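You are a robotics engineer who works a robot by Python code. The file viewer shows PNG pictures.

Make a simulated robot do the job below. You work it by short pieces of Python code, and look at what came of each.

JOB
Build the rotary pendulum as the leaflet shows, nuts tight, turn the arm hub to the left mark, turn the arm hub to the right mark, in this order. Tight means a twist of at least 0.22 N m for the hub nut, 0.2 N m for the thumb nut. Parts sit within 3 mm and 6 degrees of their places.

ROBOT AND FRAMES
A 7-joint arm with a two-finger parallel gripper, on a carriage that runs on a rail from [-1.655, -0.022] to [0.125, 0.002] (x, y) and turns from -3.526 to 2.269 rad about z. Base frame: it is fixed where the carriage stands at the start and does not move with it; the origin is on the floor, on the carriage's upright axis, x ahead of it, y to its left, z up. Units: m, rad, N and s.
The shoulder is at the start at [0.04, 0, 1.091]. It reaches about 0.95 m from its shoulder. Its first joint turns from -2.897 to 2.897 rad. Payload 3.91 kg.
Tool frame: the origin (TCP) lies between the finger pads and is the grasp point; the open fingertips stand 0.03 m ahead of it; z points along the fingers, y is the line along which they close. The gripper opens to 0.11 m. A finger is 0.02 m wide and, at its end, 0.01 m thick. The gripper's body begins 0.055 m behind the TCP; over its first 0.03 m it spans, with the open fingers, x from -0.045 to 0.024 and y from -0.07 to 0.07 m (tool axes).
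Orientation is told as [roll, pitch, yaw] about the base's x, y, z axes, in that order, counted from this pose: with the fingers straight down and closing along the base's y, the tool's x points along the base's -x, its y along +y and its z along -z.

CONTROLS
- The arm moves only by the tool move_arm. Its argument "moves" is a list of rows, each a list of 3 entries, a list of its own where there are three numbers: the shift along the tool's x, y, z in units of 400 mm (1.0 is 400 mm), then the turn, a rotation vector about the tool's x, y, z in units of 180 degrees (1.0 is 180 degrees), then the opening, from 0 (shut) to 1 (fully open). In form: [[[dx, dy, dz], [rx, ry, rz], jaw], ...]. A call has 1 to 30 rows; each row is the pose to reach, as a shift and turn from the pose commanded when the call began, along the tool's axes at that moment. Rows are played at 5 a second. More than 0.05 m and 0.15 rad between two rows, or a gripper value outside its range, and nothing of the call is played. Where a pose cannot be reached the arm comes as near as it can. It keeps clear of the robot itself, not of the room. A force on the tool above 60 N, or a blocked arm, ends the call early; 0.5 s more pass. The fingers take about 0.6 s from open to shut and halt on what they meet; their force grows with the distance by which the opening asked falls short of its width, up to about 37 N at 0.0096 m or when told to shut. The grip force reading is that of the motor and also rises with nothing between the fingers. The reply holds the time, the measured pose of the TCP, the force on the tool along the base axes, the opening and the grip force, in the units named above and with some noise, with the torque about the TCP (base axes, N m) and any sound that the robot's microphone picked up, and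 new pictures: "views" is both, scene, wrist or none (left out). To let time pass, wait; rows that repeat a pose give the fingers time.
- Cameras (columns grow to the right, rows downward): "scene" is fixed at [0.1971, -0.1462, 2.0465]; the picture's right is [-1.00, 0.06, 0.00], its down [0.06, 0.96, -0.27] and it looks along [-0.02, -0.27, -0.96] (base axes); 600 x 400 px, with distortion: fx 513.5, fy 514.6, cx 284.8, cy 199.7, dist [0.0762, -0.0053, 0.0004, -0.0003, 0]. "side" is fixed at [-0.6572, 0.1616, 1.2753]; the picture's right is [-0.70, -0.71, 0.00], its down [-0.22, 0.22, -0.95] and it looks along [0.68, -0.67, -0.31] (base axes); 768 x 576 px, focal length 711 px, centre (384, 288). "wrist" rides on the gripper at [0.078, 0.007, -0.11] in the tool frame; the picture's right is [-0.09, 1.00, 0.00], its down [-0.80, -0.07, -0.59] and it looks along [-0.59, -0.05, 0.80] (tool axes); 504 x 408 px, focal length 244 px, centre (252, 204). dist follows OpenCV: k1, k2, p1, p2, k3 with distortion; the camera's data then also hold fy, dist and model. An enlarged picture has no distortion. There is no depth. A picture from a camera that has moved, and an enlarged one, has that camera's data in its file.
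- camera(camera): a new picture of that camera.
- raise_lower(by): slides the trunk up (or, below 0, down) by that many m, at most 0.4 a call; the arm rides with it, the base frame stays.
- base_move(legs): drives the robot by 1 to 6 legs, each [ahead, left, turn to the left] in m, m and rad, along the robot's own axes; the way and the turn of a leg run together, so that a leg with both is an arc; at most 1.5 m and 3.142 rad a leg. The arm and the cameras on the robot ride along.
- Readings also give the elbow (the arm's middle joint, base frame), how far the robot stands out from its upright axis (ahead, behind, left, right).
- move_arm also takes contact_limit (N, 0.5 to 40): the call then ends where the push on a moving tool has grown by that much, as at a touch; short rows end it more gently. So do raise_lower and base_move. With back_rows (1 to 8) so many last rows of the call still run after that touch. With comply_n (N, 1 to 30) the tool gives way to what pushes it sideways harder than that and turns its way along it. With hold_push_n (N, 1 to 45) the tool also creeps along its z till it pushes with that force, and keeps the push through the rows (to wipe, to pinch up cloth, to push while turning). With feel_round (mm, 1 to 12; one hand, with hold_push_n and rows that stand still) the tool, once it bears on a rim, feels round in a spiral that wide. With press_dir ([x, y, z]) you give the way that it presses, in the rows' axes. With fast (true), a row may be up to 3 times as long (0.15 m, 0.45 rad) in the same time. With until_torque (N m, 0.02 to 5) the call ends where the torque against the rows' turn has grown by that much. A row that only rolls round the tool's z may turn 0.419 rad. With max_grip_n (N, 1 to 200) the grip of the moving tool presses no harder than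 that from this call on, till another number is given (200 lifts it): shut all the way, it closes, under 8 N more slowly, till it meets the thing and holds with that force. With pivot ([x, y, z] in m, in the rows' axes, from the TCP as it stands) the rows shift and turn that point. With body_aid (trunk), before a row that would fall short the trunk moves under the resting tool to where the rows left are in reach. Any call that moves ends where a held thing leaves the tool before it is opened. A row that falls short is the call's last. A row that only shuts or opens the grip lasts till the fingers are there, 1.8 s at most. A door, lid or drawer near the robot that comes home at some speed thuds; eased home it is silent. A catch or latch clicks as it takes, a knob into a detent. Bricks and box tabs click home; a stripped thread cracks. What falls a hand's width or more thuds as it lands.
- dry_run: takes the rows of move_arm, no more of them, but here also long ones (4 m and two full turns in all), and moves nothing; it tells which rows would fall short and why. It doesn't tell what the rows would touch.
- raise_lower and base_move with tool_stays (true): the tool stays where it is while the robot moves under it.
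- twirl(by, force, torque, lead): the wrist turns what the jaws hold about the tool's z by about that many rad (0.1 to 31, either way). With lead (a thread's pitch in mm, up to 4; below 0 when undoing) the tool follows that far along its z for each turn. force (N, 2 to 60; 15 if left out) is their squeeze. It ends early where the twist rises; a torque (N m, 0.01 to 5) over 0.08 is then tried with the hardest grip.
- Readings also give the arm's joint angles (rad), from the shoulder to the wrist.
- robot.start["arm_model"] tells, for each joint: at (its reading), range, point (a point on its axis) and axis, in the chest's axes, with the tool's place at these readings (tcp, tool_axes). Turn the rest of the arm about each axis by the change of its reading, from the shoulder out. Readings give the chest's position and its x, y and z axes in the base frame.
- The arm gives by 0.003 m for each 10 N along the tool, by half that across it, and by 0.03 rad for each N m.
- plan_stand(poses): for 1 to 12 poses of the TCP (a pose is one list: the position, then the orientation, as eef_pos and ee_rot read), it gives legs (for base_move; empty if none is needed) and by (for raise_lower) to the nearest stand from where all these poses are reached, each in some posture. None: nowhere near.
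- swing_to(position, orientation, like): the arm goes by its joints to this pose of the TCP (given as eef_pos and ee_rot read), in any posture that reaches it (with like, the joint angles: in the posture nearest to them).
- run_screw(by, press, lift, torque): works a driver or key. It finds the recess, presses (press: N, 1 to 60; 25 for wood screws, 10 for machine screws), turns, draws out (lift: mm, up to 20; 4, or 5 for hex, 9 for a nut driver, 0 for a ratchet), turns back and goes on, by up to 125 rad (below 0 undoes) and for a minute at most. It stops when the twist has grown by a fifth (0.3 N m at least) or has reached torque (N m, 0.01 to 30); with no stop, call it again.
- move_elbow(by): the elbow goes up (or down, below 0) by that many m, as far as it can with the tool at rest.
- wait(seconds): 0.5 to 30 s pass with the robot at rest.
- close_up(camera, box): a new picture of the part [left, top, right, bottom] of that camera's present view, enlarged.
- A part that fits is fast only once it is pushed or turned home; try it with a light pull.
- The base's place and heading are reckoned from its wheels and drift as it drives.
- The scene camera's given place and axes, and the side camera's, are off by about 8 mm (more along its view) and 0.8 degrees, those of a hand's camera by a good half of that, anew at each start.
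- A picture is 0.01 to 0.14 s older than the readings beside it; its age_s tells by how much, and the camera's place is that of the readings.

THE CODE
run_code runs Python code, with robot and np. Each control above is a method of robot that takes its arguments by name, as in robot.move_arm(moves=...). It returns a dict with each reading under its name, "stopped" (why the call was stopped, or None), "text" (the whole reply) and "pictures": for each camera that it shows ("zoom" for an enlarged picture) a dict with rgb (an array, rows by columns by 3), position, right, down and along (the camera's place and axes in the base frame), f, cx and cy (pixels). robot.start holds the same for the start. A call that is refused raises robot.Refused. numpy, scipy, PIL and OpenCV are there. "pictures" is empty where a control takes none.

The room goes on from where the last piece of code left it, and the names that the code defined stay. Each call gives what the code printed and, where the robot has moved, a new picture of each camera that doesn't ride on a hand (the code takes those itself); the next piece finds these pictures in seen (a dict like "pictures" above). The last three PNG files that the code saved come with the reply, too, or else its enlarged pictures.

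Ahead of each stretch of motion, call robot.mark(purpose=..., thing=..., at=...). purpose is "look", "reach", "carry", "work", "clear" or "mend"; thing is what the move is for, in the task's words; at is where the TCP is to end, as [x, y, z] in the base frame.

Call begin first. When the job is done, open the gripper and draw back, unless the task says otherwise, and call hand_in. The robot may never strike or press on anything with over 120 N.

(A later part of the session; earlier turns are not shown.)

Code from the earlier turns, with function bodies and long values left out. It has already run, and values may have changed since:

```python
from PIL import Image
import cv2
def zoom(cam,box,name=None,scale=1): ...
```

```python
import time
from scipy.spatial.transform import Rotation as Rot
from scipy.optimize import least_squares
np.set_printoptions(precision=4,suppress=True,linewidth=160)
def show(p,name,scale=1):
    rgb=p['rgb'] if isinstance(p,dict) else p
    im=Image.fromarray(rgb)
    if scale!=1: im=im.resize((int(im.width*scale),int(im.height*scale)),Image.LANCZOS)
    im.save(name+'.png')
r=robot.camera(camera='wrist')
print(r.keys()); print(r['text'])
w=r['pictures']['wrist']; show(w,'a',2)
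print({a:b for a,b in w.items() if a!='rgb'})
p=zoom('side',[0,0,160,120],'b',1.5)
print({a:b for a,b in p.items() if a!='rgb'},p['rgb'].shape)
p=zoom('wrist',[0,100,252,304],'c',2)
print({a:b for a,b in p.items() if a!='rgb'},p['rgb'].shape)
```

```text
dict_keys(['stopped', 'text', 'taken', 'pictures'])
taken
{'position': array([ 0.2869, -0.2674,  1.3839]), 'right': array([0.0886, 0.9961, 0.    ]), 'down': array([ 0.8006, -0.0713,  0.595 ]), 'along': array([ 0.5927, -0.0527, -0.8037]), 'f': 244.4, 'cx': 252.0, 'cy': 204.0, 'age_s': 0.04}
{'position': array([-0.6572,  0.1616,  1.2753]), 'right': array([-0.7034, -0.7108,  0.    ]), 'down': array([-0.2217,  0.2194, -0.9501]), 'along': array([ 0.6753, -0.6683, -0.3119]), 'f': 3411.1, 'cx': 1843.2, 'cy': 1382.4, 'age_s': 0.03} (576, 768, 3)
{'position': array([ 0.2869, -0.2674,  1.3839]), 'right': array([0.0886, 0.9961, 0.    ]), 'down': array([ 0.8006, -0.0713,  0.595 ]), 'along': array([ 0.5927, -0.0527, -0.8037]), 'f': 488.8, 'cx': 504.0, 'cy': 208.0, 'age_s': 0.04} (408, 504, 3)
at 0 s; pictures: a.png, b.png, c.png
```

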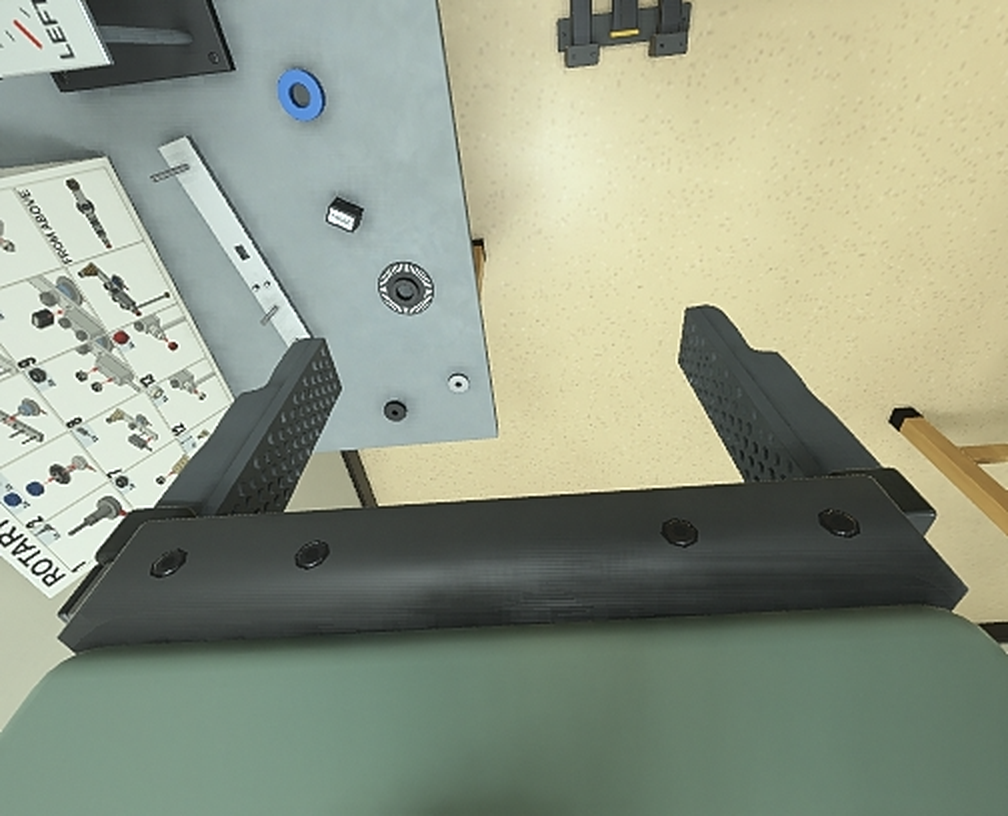

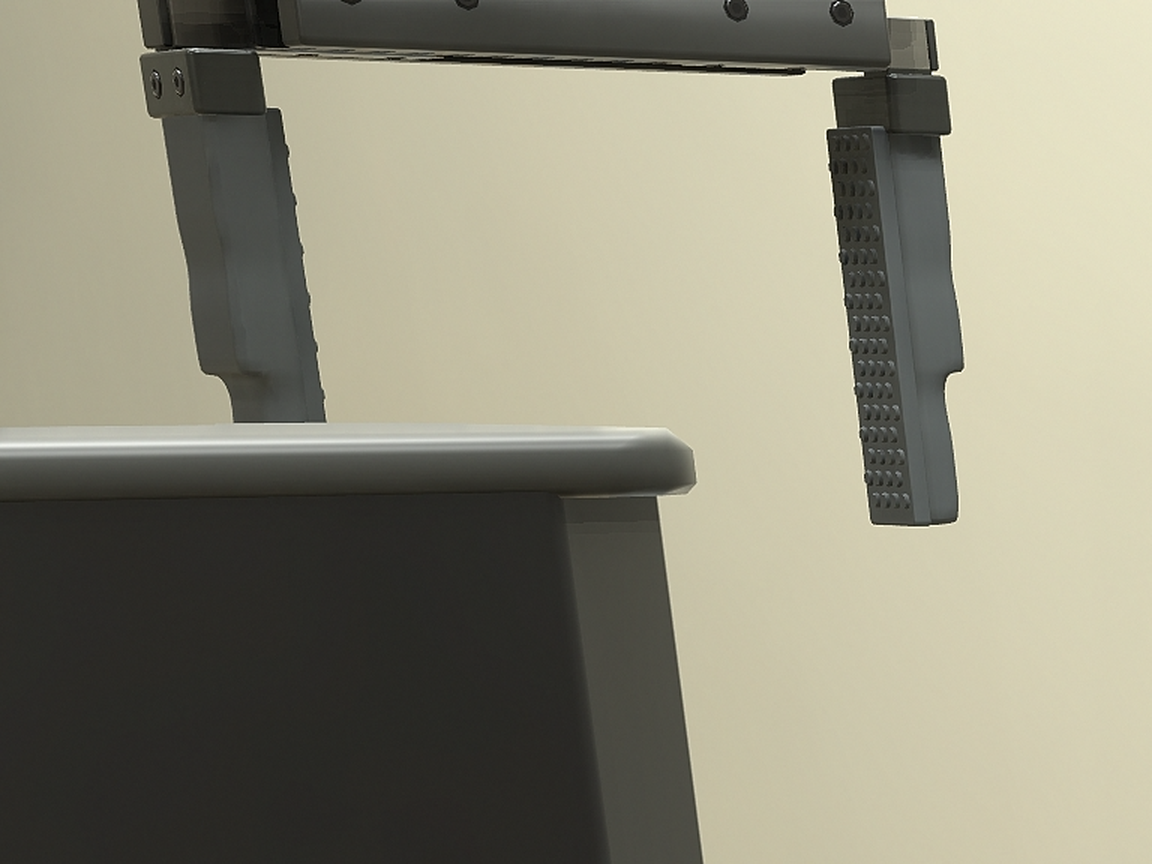

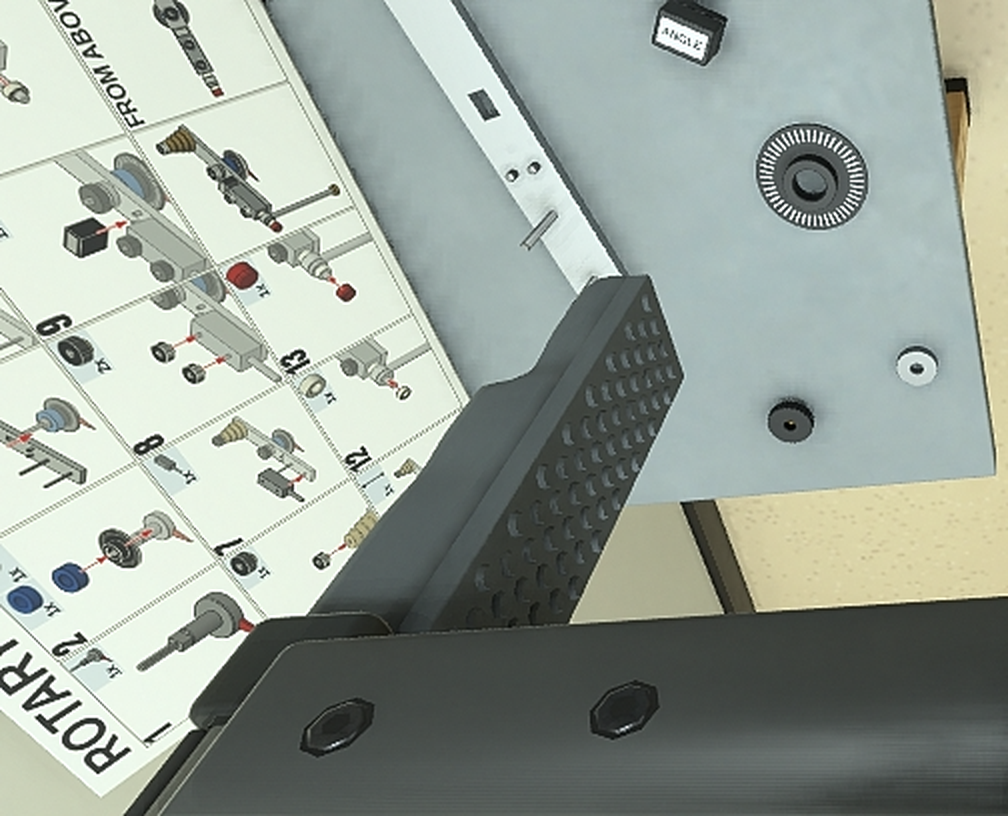

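```python
import pickle
SIZE={'scene':(600,400),'side':(768,576),'wrist':(504,408)}
F0={'scene':513.5,'side':710.6,'wrist':244.4}
def mosaic(cam,box,z=6):
    W,H=SIZE[cam]; bw,bh=W/z,H/z
    x0,y0,x1,y1=box
    nx=max(1,int(np.ceil((x1-x0-bw)/(bw*0.9)))+1); ny=max(1,int(np.ceil((y1-y0-bh)/(bh*0.9)))+1)
    xs=np.linspace(x0,max(x0,x1-bw),nx); ys=np.linspace(y0,max(y0,y1-bh),ny)
    tiles=[]
    for y in ys:
        for x in xs:
            x=min(int(round(x)),int(W-bw)); yy=min(int(round(y)),int(H-bh))
            tiles.append(robot.close_up(camera=cam,box=[x,yy,x+int(round(bw)),yy+int(round(bh))])['pictures']['zoom'])
    f=F0[cam]*z
    u0=min(-t['cx']/t['f'] for t in tiles); v0=min(-t['cy']/t['f'] for t in tiles)
    u1=max((t['rgb'].shape[1]-t['cx'])/t['f'] for t in tiles); v1=max((t['rgb'].shape[0]-t['cy'])/t['f'] for t in tiles)
    cx,cy=round(-u0*f),round(-v0*f); w,h=int(round((u1-u0)*f)),int(round((v1-v0)*f))
    acc=np.zeros((h,w,3),np.float32); ws=np.zeros((h,w),np.float32)
    for t in tiles:
        s=f/t['f']
        M=np.array([[s,0,(0.5-t['cx'])*s+cx-0.5],[0,s,(0.5-t['cy'])*s+cy-0.5]])
        hh,ww=t['rgb'].shape[:2]
        wt=np.minimum.outer(np.minimum(np.arange(hh)+1,hh-np.arange(hh)),np.minimum(np.arange(ww)+1,ww-np.arange(ww))).astype(np.float32)
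        wt=np.minimum(wt,20)
        im=cv2.warpAffine(t['rgb'].astype(np.float32),M,(w,h),flags=cv2.INTER_CUBIC,borderMode=cv2.BORDER_REPLICATE)
        wt=cv2.warpAffine(wt,M,(w,h))
        acc+=im*wt[...,None]; ws+=wt
    out=np.clip(acc/np.maximum(ws,1e-6)[...,None],0,255).astype(np.uint8)
    t=tiles[0]
    return dict(cam=cam,rgb=out,f=f,cx=cx,cy=cy,position=t['position'],right=t['right'],down=t['down'],along=t['along'],n=len(tiles))
t0=time.time()
S0=mosaic('scene',[20,20,530,295]); print(S0['rgb'].shape,S0['n'],time.time()-t0)
D0=mosaic('side',[110,140,740,540]); print(D0['rgb'].shape,D0['n'],time.time()-t0)
W0=mosaic('wrist',[0,0,400,275]); print(W0['rgb'].shape,W0['n'],time.time()-t0)
W0['pos']=np.array(robot.start['eef_pos']); W0['rot']=np.array(robot.start['ee_rot'])
pickle.dump((S0,D0,W0),open('start.pkl','wb'))
show(S0,'a',0.5); show(D0,'b',0.4); show(W0,'c',0.6)
```

```text
(1636, 3030, 3) 30 19.291728734970093
(2400, 3780, 3) 30 50.808168172836304
(1650, 2400, 3) 30 65.23597693443298
at 0 s; pictures: a.png, b.png, c.png
```

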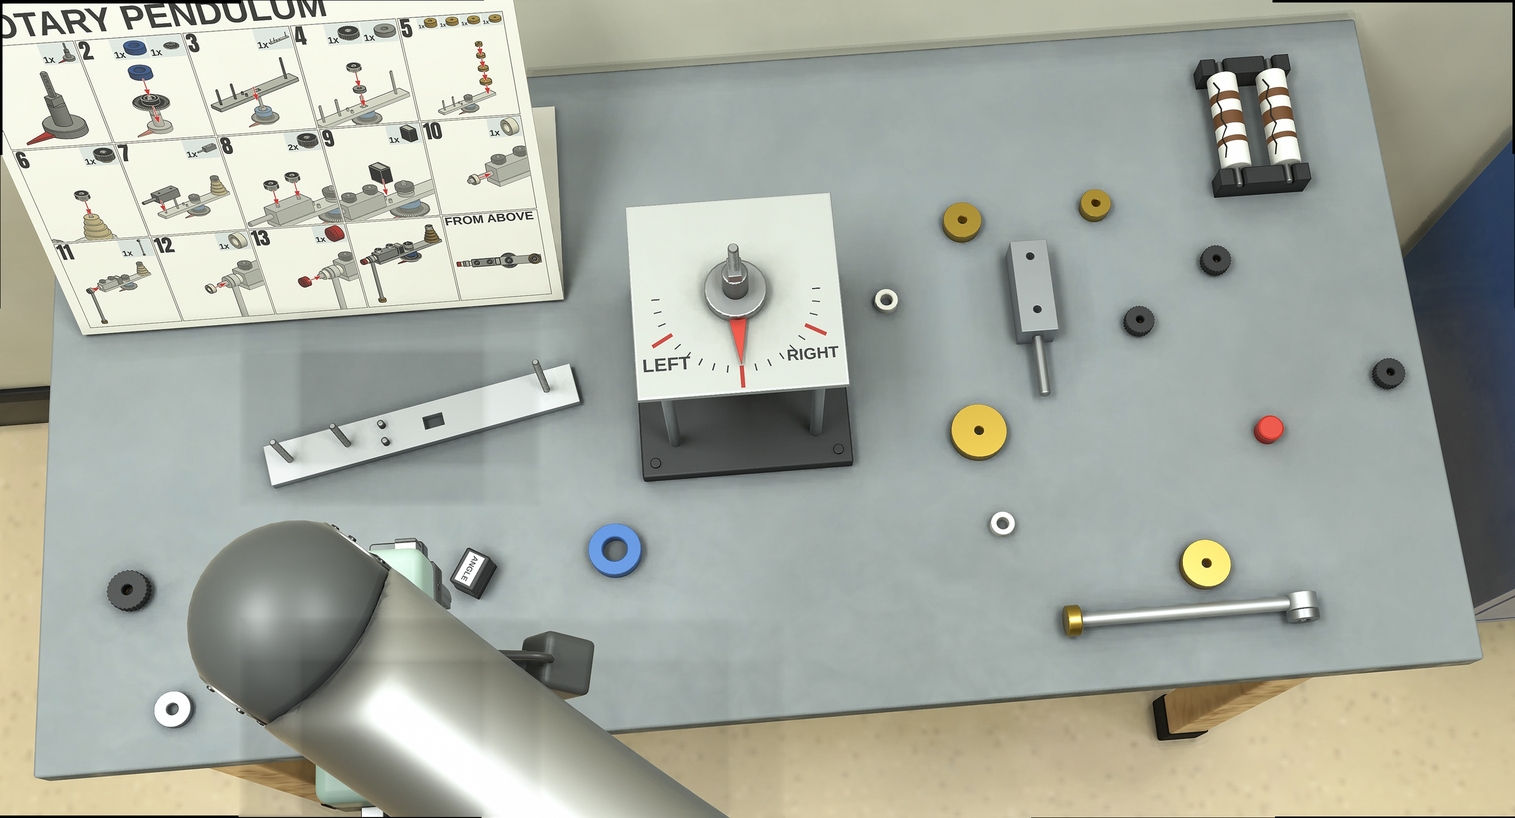

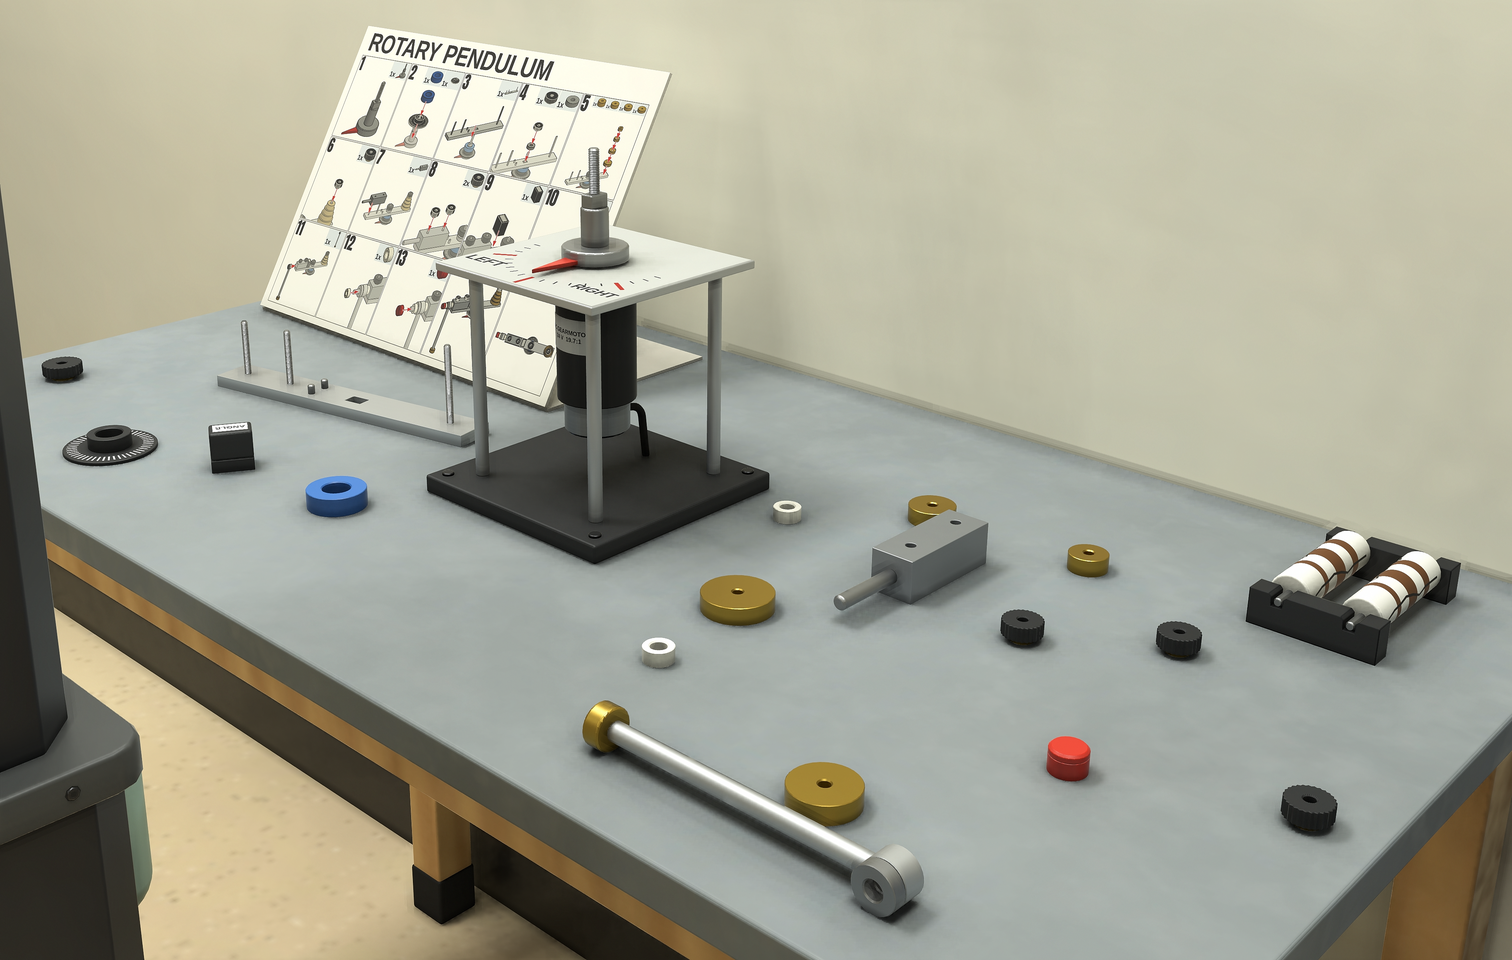

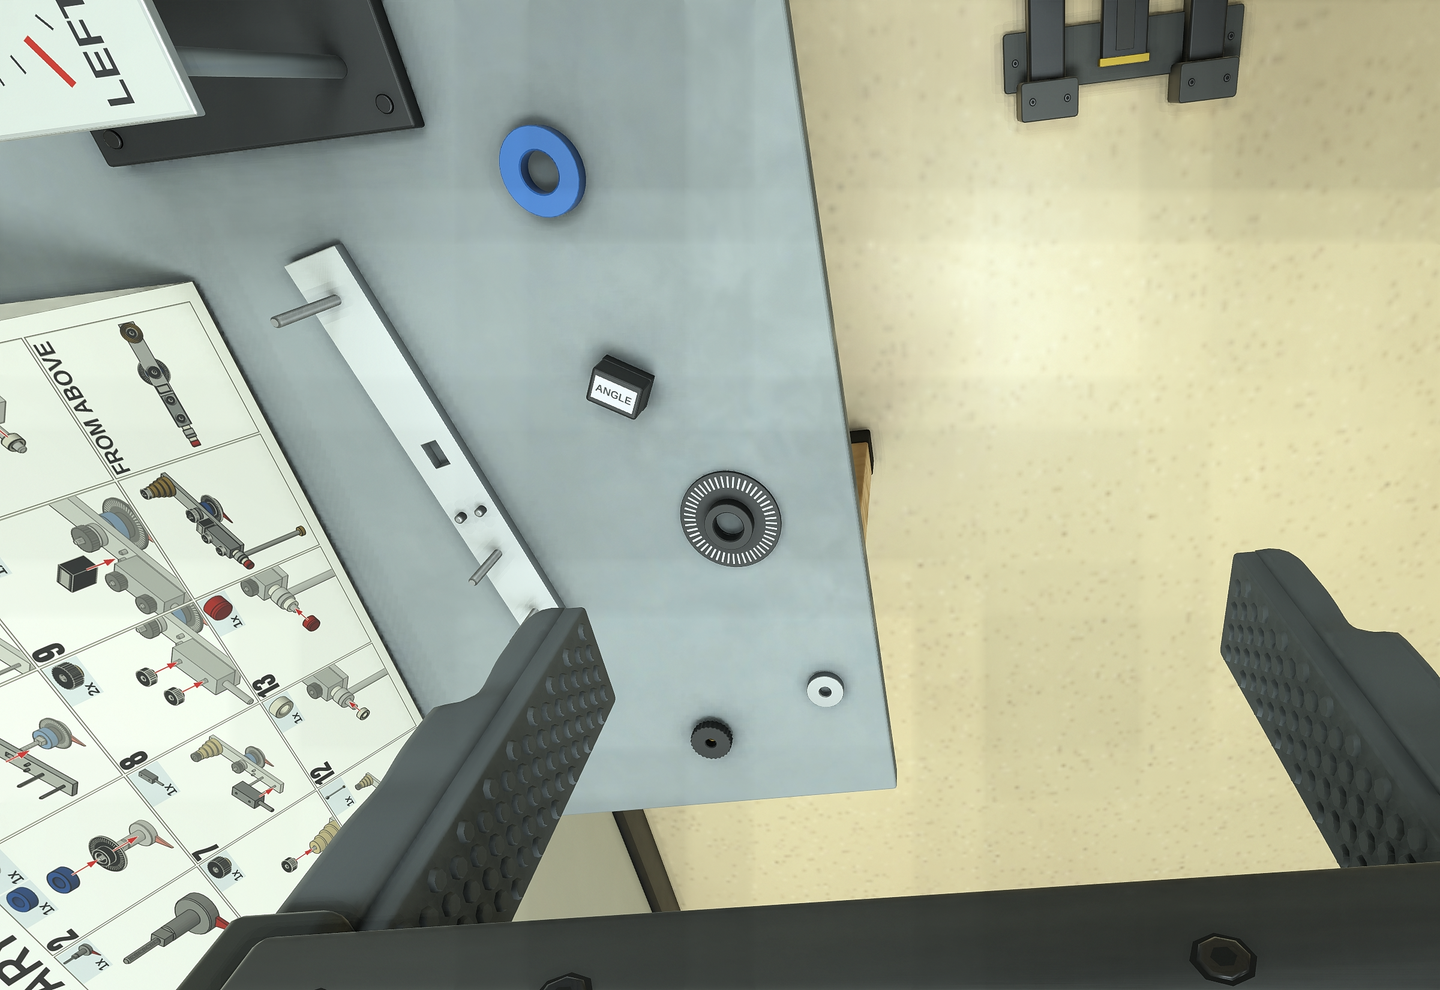

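```python
R0=np.diag([-1.,1,-1])
def rpy2R(rpy): return Rot.from_euler('xyz',rpy).as_matrix()@R0
def R2rpy(R): return Rot.from_matrix(R@R0.T).as_euler('xyz')
def camR(p):
    M=np.array([p['right'],p['down'],p['along']]).T
    U,_,Vt=np.linalg.svd(M); return U@Vt
Rt=rpy2R(W0['rot']); print(Rt.T@(W0['position']-W0['pos'])); print(Rt.T@camR(W0))
CAL={'scene':np.zeros(6),'side':np.zeros(6),'wrist':np.zeros(6)}
def campose(v,cal=None):
    c=(cal or CAL)[v['cam']]
    R=camR(v); return np.array(v['position'])+R@c[3:], R@Rot.from_rotvec(c[:3]).as_matrix()
def proj(v,P,cal=None):
    o,R=campose(v,cal); q=(np.asarray(P,float)-o)@R
    return np.stack([q[...,0]/q[...,2]*v['f']+v['cx'],q[...,1]/q[...,2]*v['f']+v['cy']],-1)
def ray(v,uv,cal=None):
    o,R=campose(v,cal); d=R@np.array([(uv[0]-v['cx'])/v['f'],(uv[1]-v['cy'])/v['f'],1]); return o,d/np.linalg.norm(d)
def onz(v,uv,z):
    o,d=ray(v,uv); return o+d*(z-o[2])/d[2]
def tri(obs):
    A=np.zeros((3,3)); b=np.zeros(3)
    for v,uv in obs:
        o,d=ray(v,uv); M=np.eye(3)-np.outer(d,d); A+=M; b+=M@o
    return np.linalg.solve(A,b)
ps=dict(pFL=(626,208),pFR=(829,193),pNR=(849,383),pNL=(638,399),hub=(733,248),blue=(614,549),hnut=(127,590),wash=(172,709),sC=(535,362),sB=(333,427),sA=(273,442),pinF=(381,423),pinN=(385,440),sens=(471,568),wh1=(886,299),wh2=(1002,523),w1=(979,430),w2=(1207,563),w3=(962,219),w4=(1095,202),bF=(1030,256),bN=(1037,309),n1=(1140,319),n2=(1216,258),n3=(1390,371),cap=(1270,427))
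pd_=dict(pNL=(437,264),pNR=(594,308),pFR=(754,260),hub=(594,149),blue=(337,487),hnut=(62,362),sA=(244,322),sB=(287,332),sC=(447,346),pinF=(324,381),pinN=(311,386),sens=(231,427),enc=(109,432),wh1=(788,506),wh2=(659,646),w1=(737,591),w2=(824,783),w3=(932,504),w4=(1088,553),bF=(955,522),bN=(910,545),n1=(1022,620),n2=(1179,631),n3=(1309,799),cap=(1069,747))
pw=dict(pNL=(198,114),blue=(540,171),sC=(276,322),sB=(473,581),pinF=(460,519),pinN=(479,512),sens=(613,395),enc=(728,526),wash=(825,691),hnut=(711,742))
OBS={}
for v,d,s in((S0,ps,.5),(D0,pd_,.4),(W0,pw,.6)):
    for k,uv in d.items(): OBS.setdefault(k,[]).append((v,np.array(uv)/s))
names=[k for k in OBS if len(OBS[k])>1]
P0=np.array([tri(OBS[k]) for k in names])
def res(x):
    cal={'scene':x[:6],'side':x[6:12],'wrist':x[12:18]}; P=x[18:].reshape(-1,3); r=[]
    for k,p in zip(names,P):
        for v,uv in OBS[k]: r+=list((proj(v,p,cal)-uv)/1.5)
    r+=list(x[:12]/np.tile([.008,.008,.008,.005,.005,.008],2))+list(x[12:18]/np.array([.005]*3+[.003]*3))
    I=dict(zip(names,P))
    for a,b in (('w1','w2'),('w1','w3'),('w1','w4'),('n1','n2'),('n1','n3'),('wh1','wh2'),('sA','sB'),('pNL','pNR'),('pNR','pFR')): r.append((I[a][2]-I[b][2])/0.0005)
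    return np.array(r)
s=least_squares(res,np.r_[np.zeros(18),P0.ravel()],x_scale=0.001)
CAL={'scene':s.x[:6],'side':s.x[6:12],'wrist':s.x[12:18]}; PT=dict(zip(names,s.x[18:].reshape(-1,3)))
print(CAL, np.sqrt(np.mean(s.fun**2)))
for k,p0 in zip(names,P0): print(k,PT[k],p0)
```

```text
[ 0.079   0.0062 -0.1096]
[[-0.0876 -0.8006 -0.5927]
 [ 0.9962 -0.0705 -0.0521]
 [-0.     -0.595   0.8037]]
{'scene': array([-0.0099,  0.0059,  0.0083,  0.0024,  0.0017,  0.001 ]), 'side': array([-0.0059,  0.0026,  0.0023,  0.0007, -0.0019, -0.0017]), 'wrist': array([-0.0013,  0.0043, -0.0021, -0.0004,  0.0006,  0.001 ])} 0.44594100748844395
pFR [ 0.1192 -0.708   0.958 ] [ 0.1319 -0.7204  0.9605]
pNR [ 0.1158 -0.5505  0.9576] [ 0.1273 -0.5615  0.9591]
pNL [ 0.2747 -0.5474  0.9572] [ 0.2791 -0.5514  0.9612]
hub [ 0.1964 -0.6272  1.0387] [ 0.2083 -0.6372  1.0419]
blue [ 0.3112 -0.476   0.7968] [ 0.3155 -0.4803  0.8011]
hnut [ 0.7159 -0.4675  0.7972] [ 0.7216 -0.4717  0.7993]
wash [ 0.6789 -0.3667  0.788 ] [ 0.7049 -0.3806  0.746 ]
sC [ 0.365  -0.6224  0.8575] [ 0.3698 -0.6269  0.8618]
sB [ 0.5352 -0.5841  0.8394] [ 0.5406 -0.5887  0.8426]
sA [ 0.5845 -0.5736  0.8395] [ 0.5973 -0.5812  0.8424]
pinF [ 0.5063 -0.5989  0.799 ] [ 0.5114 -0.6037  0.8026]
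pinN [ 0.5025 -0.5834  0.7993] [ 0.5075 -0.5881  0.803 ]
sens [ 0.4288 -0.4628  0.8151] [ 0.4328 -0.467   0.8188]
wh1 [ 0.0654 -0.6885  0.7918] [ 0.0783 -0.7032  0.7915]
wh2 [-0.0157 -0.4784  0.7915] [-0.0043 -0.4921  0.789 ]
w1 [-0.0032 -0.5608  0.7942] [ 0.0083 -0.575   0.7929]
w2 [-0.1824 -0.4313  0.7942] [-0.1725 -0.4467  0.7901]
w3 [-0.008  -0.7591  0.7943] [ 0.005  -0.7759  0.7936]
w4 [-0.1287 -0.7679  0.7938] [-0.1162 -0.7872  0.7912]
bF [-0.061  -0.7112  0.8125] [-0.0486 -0.728   0.8111]
bN [-0.0617 -0.6613  0.8123] [-0.0495 -0.6775  0.8108]
n1 [-0.1538 -0.6529  0.7953] [-0.1423 -0.6706  0.7925]
n2 [-0.2286 -0.7067  0.7954] [-0.2174 -0.7261  0.7921]
n3 [-0.3643 -0.5908  0.7952] [-0.3552 -0.6113  0.7892]
cap [-0.253  -0.5473  0.7955] [-0.2428 -0.565   0.7909]
enc [ 0.5284 -0.4134  0.7974] [ 0.5239 -0.411   0.8051]
at 0 s; pictures: none, as the robot has not moved
```

```python
def crop(v,P,half=120,scale=4,half_y=None):
    uv=proj(v,P) if len(P)==3 else np.array(P,float)
    hy=half_y or half
    x0,y0=int(uv[0]-half),int(uv[1]-hy)
    M=np.array([[scale,0,(0.5-x0)*scale-0.5],[0,scale,(0.5-y0)*scale-0.5]],float)
    im=cv2.warpAffine(v['rgb'],M,(int(2*half*scale),int(2*hy*scale)),flags=cv2.INTER_CUBIC)
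    o=dict(v); o.update(rgb=im,f=v['f']*scale,cx=(v['cx']-x0)*scale,cy=(v['cy']-y0)*scale); return o
def gam(im,g=0.6): return (255*(im/255.)**g).astype(np.uint8)
def hcat(ims):
    ims=[i['rgb'] if isinstance(i,dict) else i for i in ims]
    h=max(i.shape[0] for i in ims)
    return np.hstack([np.pad(i,((0,h-i.shape[0]),(0,4),(0,0))) for i in ims])
def vcat(ims):
    ims=[i['rgb'] if isinstance(i,dict) else i for i in ims]
    w=max(i.shape[1] for i in ims)
    return np.vstack([np.pad(i,((0,4),(0,w-i.shape[1]),(0,0))) for i in ims])
show(hcat([crop(D0,PT['hub']-[0,0,.04],130,3,170),crop(S0,PT['hub']-[0,0,.04],100,4,125)]),'a')
show(vcat([hcat([gam(crop(v,PT['sens']-[0,0,.015],80,3)['rgb']) for v in (S0,D0,W0)]),hcat([gam(crop(D0,PT['hnut'],80,3)['rgb']),gam(crop(D0,PT['n3'],80,3)['rgb']),gam(crop(D0,PT['cap'],80,3)['rgb'])])]),'b')
show(vcat([hcat([crop(S0,(2600,1215),80,3),crop(D0,(2215,2200),120,2),crop(S0,(520,570),80,3)]),hcat([crop(S0,(670,555),80,3),crop(S0,(780,510),100,2.4),crop(S0,(990,520),100,2.4)])]),'c')
```

```text
at 0 s; pictures: a.png, b.png, c.png
```

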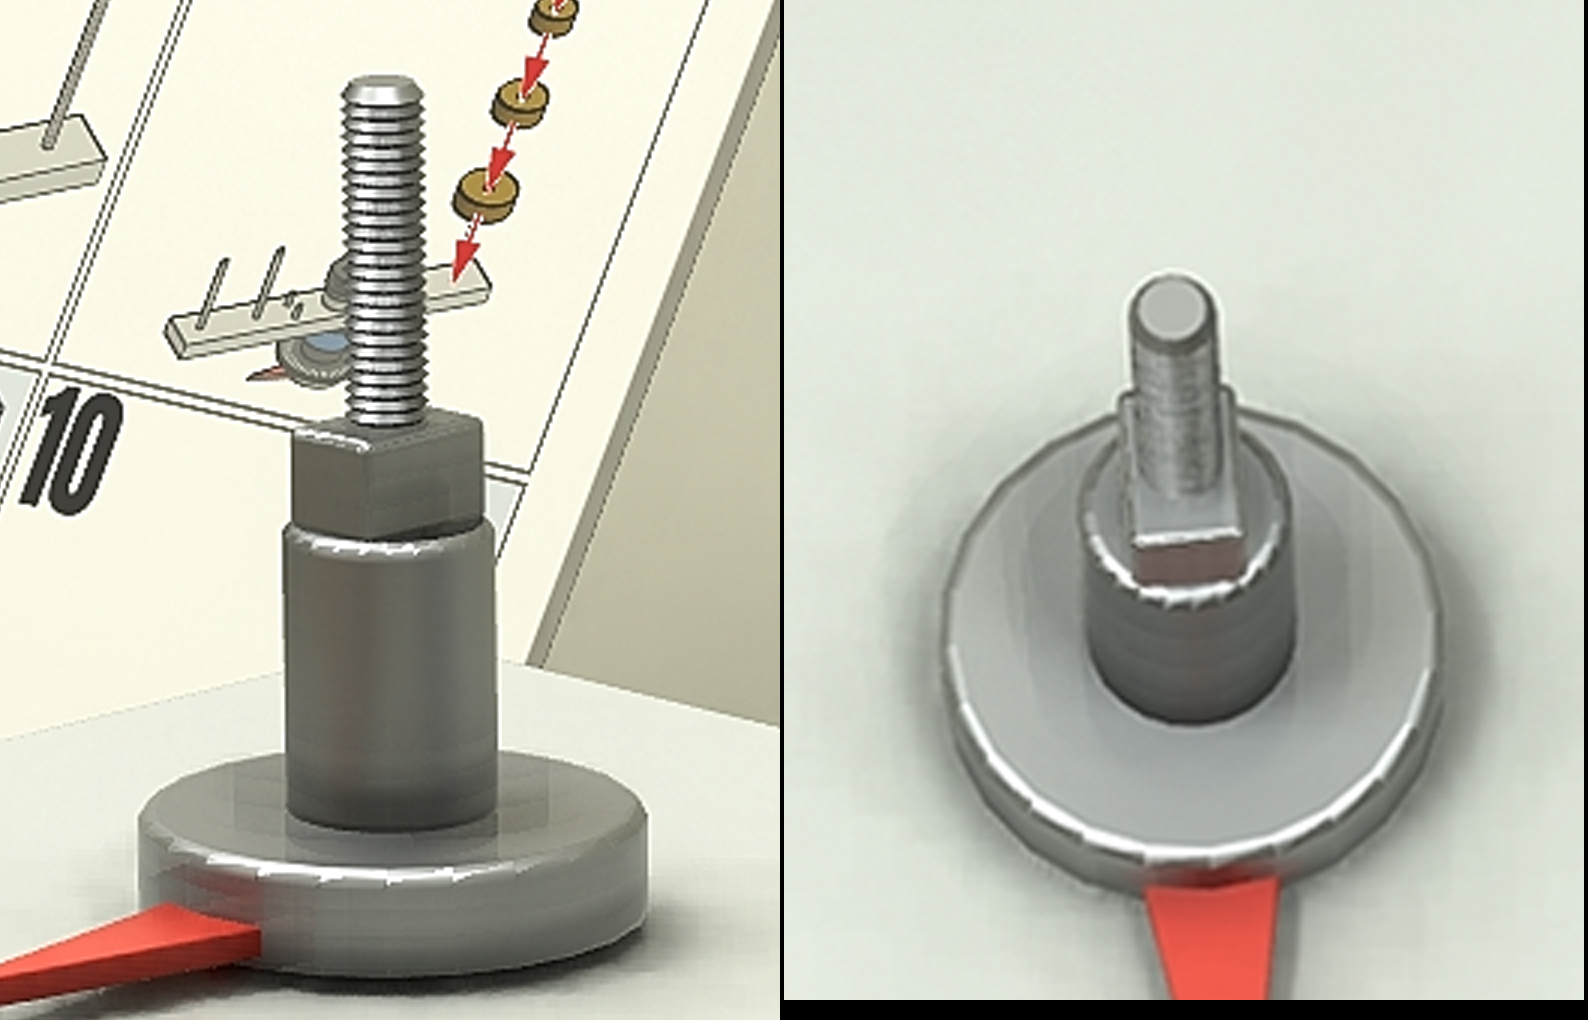

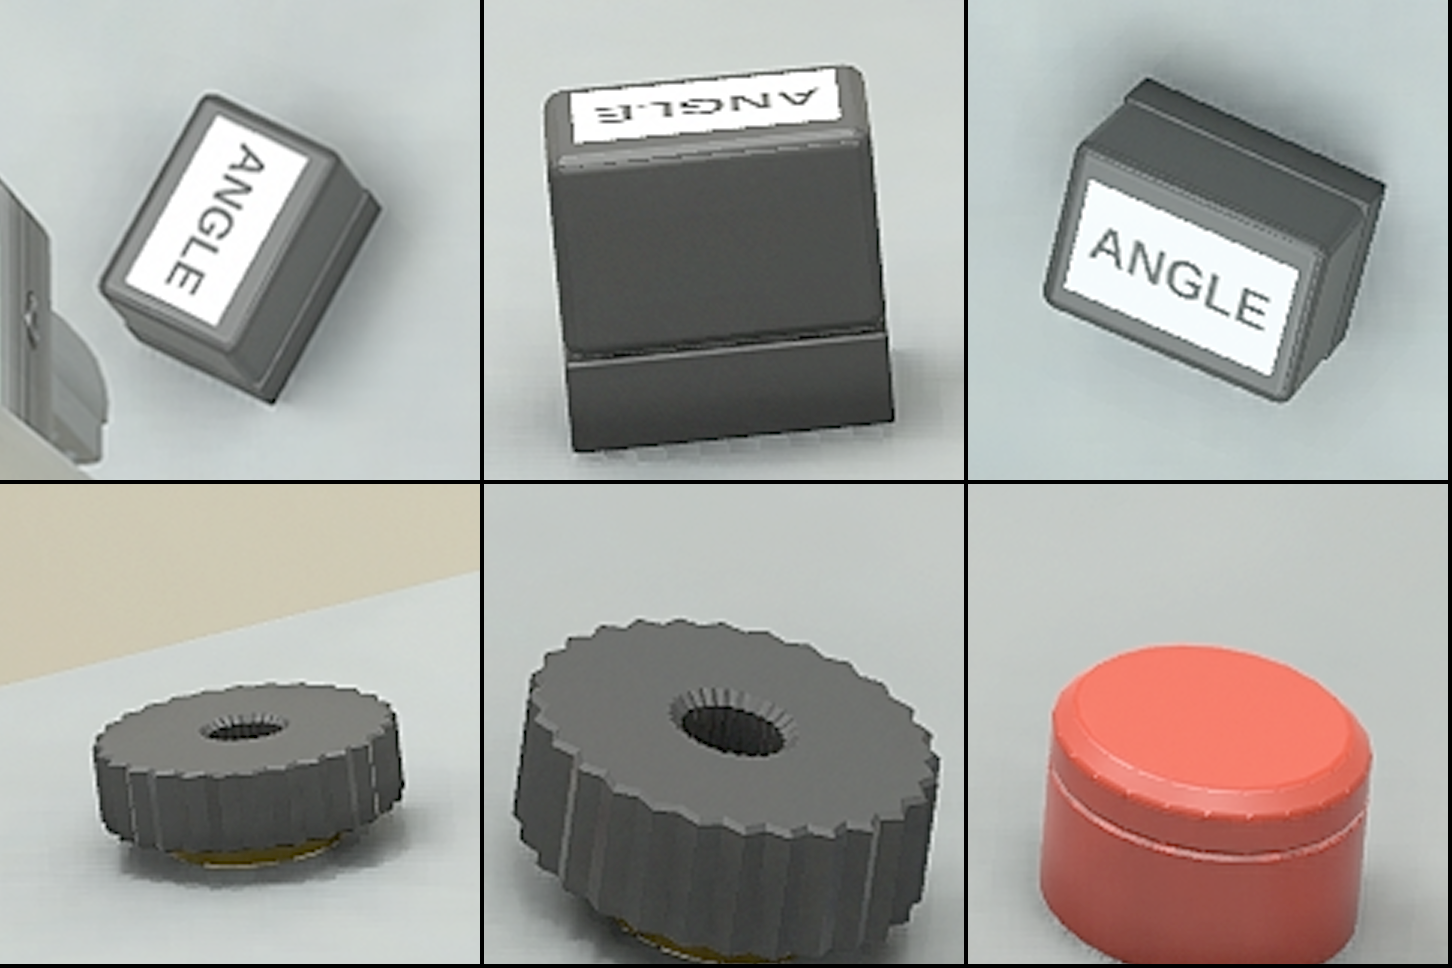

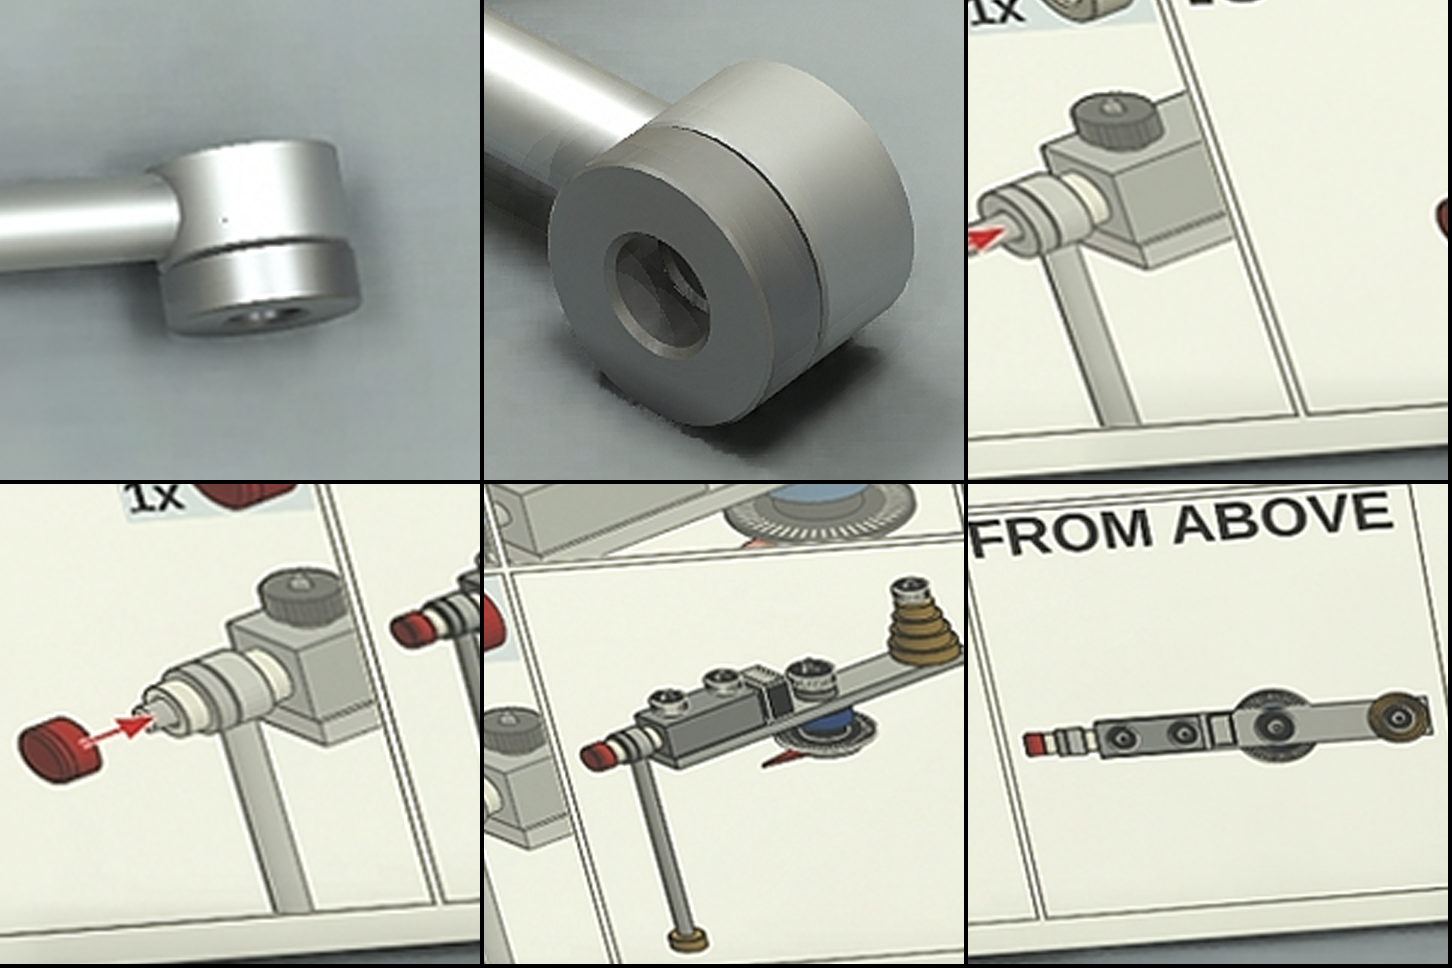

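```python
from scipy.ndimage import map_coordinates
class Tr:
    def __init__(s,d): s.d=d; s.used=set()
    def __getitem__(s,k): s.used.add(k); return s.d[k]
PAR={}; PRI={}
def setp(k,v,sig=None):
    PAR[k]=float(v)
    if sig is not None: PRI[k]=(float(v),sig)
for cam,sg in (('scene',[.008]*3+[.005,.005,.008]),('side',[.008]*3+[.005,.005,.008]),('wrist',[.005]*3+[.003]*3)):
    for i in range(6): PAR[f'{cam}{i}']=CAL[cam][i]; PRI[f'{cam}{i}']=(0.,sg[i])
def cpose(v,p):
    c=np.array([p[f"{v['cam']}{i}"] for i in range(6)])
    if '_R' not in v: v['_R']=camR(v)
    R=v['_R']; o=np.array(v['position'])+R@c[3:]; R2=R@Rot.from_rotvec(c[:3]).as_matrix()
    if 'id' in v:
        e=np.array([p[f"{v['id']}e{i}"] for i in range(6)]); o=o+e[3:]; R2=Rot.from_rotvec(e[:3]).as_matrix()@R2
    return o,R2
def campose(v,cal=None): return cpose(v,PAR)
def pj(v,o,R,P):
    q=(P-o)@R; return np.stack([q[:,0]/q[:,2]*v['f']+v['cx'],q[:,1]/q[:,2]*v['f']+v['cy']],-1)
def basis(ax,toward):
    e1=toward-ax*(toward@ax); n=np.linalg.norm(e1)
    if n<1e-9: e1=np.cross(ax,[1,0,0.1]); n=np.linalg.norm(e1)
    e1=e1/n; return e1,np.cross(ax,e1),n
Z=np.array([0,0,1.])
def circ(c,r,o,a0=-180,a1=180,n=40,ax=Z):
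    c=np.asarray(c,float); e1,e2,_=basis(ax,o-c); a=np.radians(np.linspace(a0,a1,n))
    return c+r*(np.cos(a)[:,None]*e1+np.sin(a)[:,None]*e2)
def line(a,b,n=12,m=0.1):
    t=np.linspace(m,1-m,n)[:,None]; return np.asarray(a,float)*(1-t)+np.asarray(b,float)*t
def sil(c0,c1,r,o,sg,n=8,m=0.15):
    c0=np.asarray(c0,float); c1=np.asarray(c1,float); ax=(c1-c0)/np.linalg.norm(c1-c0); e1,e2,d=basis(ax,o-c0)
    ca=r/d; off=r*(ca*e1+sg*np.sqrt(1-ca*ca)*e2); return line(c0+off,c1+off,n,m)
def imf(v):
    if '_f' not in v: v['_f']=cv2.GaussianBlur(np.sqrt(v['rgb'].astype(np.float32)*255),(0,0),0.8)
    return v['_f']
def edges(v,uv,k):
    t=np.gradient(uv,axis=0); t/=np.linalg.norm(t,axis=1)[:,None]+1e-12; n=np.stack([-t[:,1],t[:,0]],1)
    s=np.arange(-k-1,k+1.01,0.5); im=imf(v); prof=0
    for dt in (-1.5,0,1.5):
        X=uv[:,None,:]+s[None,:,None]*n[:,None,:]+dt*t[:,None,:]-0.5
        prof=prof+cv2.remap(im,X[...,0].astype(np.float32),X[...,1].astype(np.float32),cv2.INTER_LINEAR,borderMode=cv2.BORDER_REPLICATE)/3
    g=np.linalg.norm(prof[:,2:]-prof[:,:-2],axis=2); ss=s[1:-1]
    gw=g*np.exp(-0.5*(ss/(k*0.9))**2); loc=np.zeros_like(g,bool); loc[:,1:-1]=(g[:,1:-1]>=g[:,:-2])&(g[:,1:-1]>=g[:,2:])
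    i=np.clip(np.argmax(gw*loc,axis=1),1,g.shape[1]-2); j=np.arange(len(uv))
    a,b,c=g[j,i-1],g[j,i],g[j,i+1]; d=np.clip(0.5*(a-c)/(a-2*b+c-1e-9),-1,1)*0.5
    H,W=im.shape[:2]
    ok=(b>3.0)&loc[j,i]&(uv[:,0]>k+3)&(uv[:,0]<W-k-3)&(uv[:,1]>k+3)&(uv[:,1]<H-k-3)
    return uv+n*(ss[i]+d)[:,None],n,ok
def evalc(c,p):
    v,fn=c[:2]; o,R=cpose(v,p); return pj(v,o,R,fn(p,o))
def fit(curves,free=None,ks=(10,6,4,3,3),sig=1.0,extra=(),verbose=True):
    deps=[]
    for c in curves:
        t=Tr(PAR); evalc(c,t); deps.append(t.used)
    edeps=[]
    for e in extra:
        t=Tr(PAR); e(t); edeps.append(t.used)
    allk=sorted(set().union(*deps,*edeps))
    if free is not None: allk=[k for k in allk if (free(k) if callable(free) else k in free)]
    ix={k:i for i,k in enumerate(allk)}; N=len(allk)
    for k_ in ks:
        data=[]
        for c,dp in zip(curves,deps):
            v=c[0]; uv=evalc(c,PAR); kk=k_*v.get('ks',1); e,n,ok=edges(v,uv,kk)
            ks_=[k for k in dp if k in ix]; J=np.zeros((len(uv),len(ks_)))
            for j,k in enumerate(ks_):
                PAR[k]+=1e-6; J[:,j]=((evalc(c,PAR)-uv)*n).sum(1)/1e-6; PAR[k]-=1e-6
            data.append(([ix[k] for k in ks_],J[ok],((uv-e)*n).sum(1)[ok],kk,(c[2] if len(c)>2 else 1)/v.get('ks',1)))
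        ex=[]
        for e,dp in zip(extra,edeps):
            r=np.atleast_1d(e(PAR)); ks_=[k for k in dp if k in ix]; J=np.zeros((len(r),len(ks_)))
            for j,k in enumerate(ks_):
                PAR[k]+=1e-6; J[:,j]=(np.atleast_1d(e(PAR))-r)/1e-6; PAR[k]-=1e-6
            ex.append(([ix[k] for k in ks_],J,r))
        dx=np.zeros(N)
        for it in range(6):
            A=np.eye(N)*(1/0.02**2); b=np.zeros(N); rs=[]
            for idx,J,r,kk,w0 in data:
                if len(r)==0 or not idx: continue
                rr=r+J@dx[idx]; w=1/(1+(rr/(kk*(0.6 if it==0 else 0.25)))**2)*(w0/sig)**2*min(1,4/len(r)); rs.append(rr)
                A[np.ix_(idx,idx)]+=J.T@(J*w[:,None]); b[idx]-=J.T@(r*w)
            for idx,J,r in ex:
                if idx: A[np.ix_(idx,idx)]+=J.T@J; b[idx]-=J.T@r
            for k,i in ix.items():
                if k in PRI: A[i,i]+=1/PRI[k][1]**2; b[i]-=(PAR[k]-PRI[k][0])/PRI[k][1]**2
            dx=np.linalg.solve(A,b)
        for k,i in ix.items(): PAR[k]+=dx[i]
    rs=np.concatenate(rs); sd=dict(zip(allk,np.sqrt(np.diag(np.linalg.inv(A)))))
    if verbose: print('n',len(rs),'median |r|',np.median(abs(rs)).round(2))
    return sd
def overlay(v,curves,P,half=100,scale=3,half_y=None,g=0.7):
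    c=crop(v,P,half,scale,half_y); im=gam(c['rgb'],g).copy()
    for cu in curves:
        if cu[0] is v:
            o,R=cpose(v,PAR)
            for q in pj(c,o,R,cu[1](PAR,o)):
                if abs(q).max()<1e4: cv2.circle(im,(int((q[0]-.5)*16),int((q[1]-.5)*16)),20,(255,0,255),-1,cv2.LINE_AA,4)
    return im
def pr(pre,sd=None): print(pre,{k[len(pre):]:(round(PAR[k]*1000,2) if sd is None or k not in sd else (round(PAR[k]*1000,2),round(float(sd[k])*1000,2))) for k in PAR if k.startswith(pre)})
setp('zt',0.7825)
def cyl_curves(v,n,hole=True,bottom=True):
    T=lambda p:np.array([p[n+'.x'],p[n+'.y'],p['zt']+p[DIM[n]+'.h']]); B=lambda p:np.array([p[n+'.x'],p[n+'.y'],p['zt']]); d=DIM[n]
    cs=[(v,lambda p,o:circ(T(p),p[d+'.r'],o,95,265,24)),(v,lambda p,o:circ(T(p),p[d+'.r'],o,-85,85,24),0.5)]
    if hole: cs+=[(v,lambda p,o:circ(T(p),p[d+'.rh'],o,n=30),0.5)]
    if bottom: cs+=[(v,lambda p,o:circ(B(p),p[d+'.r'],o,-75,75,24),0.6)]
    if v['cam']=='side' and bottom: cs+=[(v,lambda p,o,s=s:sil(B(p),T(p),p[d+'.r'],o,s)) for s in (1,-1)]
    return cs
DIM={}
for n,d,r,rh in (('blue','blue',.0225,.0108),('w1','w1',.024,.004),('w2','w2',.0205,.004),('w3','w3',.0175,.004),('w4','w4',.0145,.004),('wh1','wh',.01,.0055),('wh2','wh',.01,.0055),('n1','n',.013,.0035),('n2','n',.013,.0035),('n3','n',.013,.0035),('hnut','hnut',.0175,.0045),('wash','wash',.015,.0048),('cap','cap',.011,0)):
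    DIM[n]=d; setp(n+'.x',PT[n][0]); setp(n+'.y',PT[n][1]); setp(d+'.r',r); setp(d+'.rh',rh); setp(d+'.h',PT[n][2]-PAR['zt'])
CUR=[]
for n in DIM:
    for v,_ in OBS[n]:
        CUR+=cyl_curves(v,n,hole=n!='cap',bottom=not(DIM[n] in('n','hnut') or v is W0 or (n in('w3',) and v is D0)))
sd=fit(CUR,free=lambda k:'.' in k or k=='zt',ks=(8,6,4,3))
print(PAR['zt'])
for n in list(DIM)+['wh','n']: pr(n+'.')
ims=[overlay(v,CUR,PT[n]-[0,0,.005],110 if v is D0 else 70,1.1 if v is D0 else 1.73) for v in (S0,D0) for n in DIM if n!='wash']
show(vcat([hcat(ims[i:i+6]) for i in range(0,24,6)]),'a')
```

```text
n 2607 median |r| 0.42
0.7824734592073198
blue. {'x': np.float64(311.75), 'y': np.float64(-476.05), 'r': np.float64(21.85), 'rh': np.float64(10.72), 'h': np.float64(13.66)}
w1. {'x': np.float64(-3.75), 'y': np.float64(-560.68), 'r': np.float64(23.8), 'rh': np.float64(4.08), 'h': np.float64(11.55)}
w2. {'x': np.float64(-182.45), 'y': np.float64(-431.66), 'r': np.float64(20.37), 'rh': np.float64(4.15), 'h': np.float64(11.1)}
w3. {'x': np.float64(-8.56), 'y': np.float64(-758.79), 'r': np.float64(16.88), 'rh': np.float64(3.65), 'h': np.float64(11.57)}
w4. {'x': np.float64(-129.39), 'y': np.float64(-767.66), 'r': np.float64(13.4), 'rh': np.float64(3.42), 'h': np.float64(11.39)}
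wh1. {'x': np.float64(65.13), 'y': np.float64(-687.63)}
wh2. {'x': np.float64(-16.02), 'y': np.float64(-477.92)}
n1. {'x': np.float64(-154.08), 'y': np.float64(-652.97)}
n2. {'x': np.float64(-229.18), 'y': np.float64(-706.1)}
n3. {'x': np.float64(-364.84), 'y': np.float64(-590.03)}
hnut. {'x': np.float64(716.75), 'y': np.float64(-467.8), 'r': np.float64(16.53), 'rh': np.float64(4.31), 'h': np.float64(13.91)}
wash. {'x': np.float64(677.31), 'y': np.float64(-366.03), 'r': np.float64(14.53), 'rh': np.float64(5.16), 'h': np.float64(9.25)}
cap. {'x': np.float64(-253.76), 'y': np.float64(-546.52), 'r': np.float64(10.9), 'rh': 0.0, 'h': np.float64(13.23)}
wh. {'r': np.float64(9.9), 'rh': np.float64(5.26), 'h': np.float64(9.51)}
n. {'r': np.float64(12.62), 'rh': np.float64(3.2), 'h': np.float64(13.26)}
at 0 s; pictures: a.png
```

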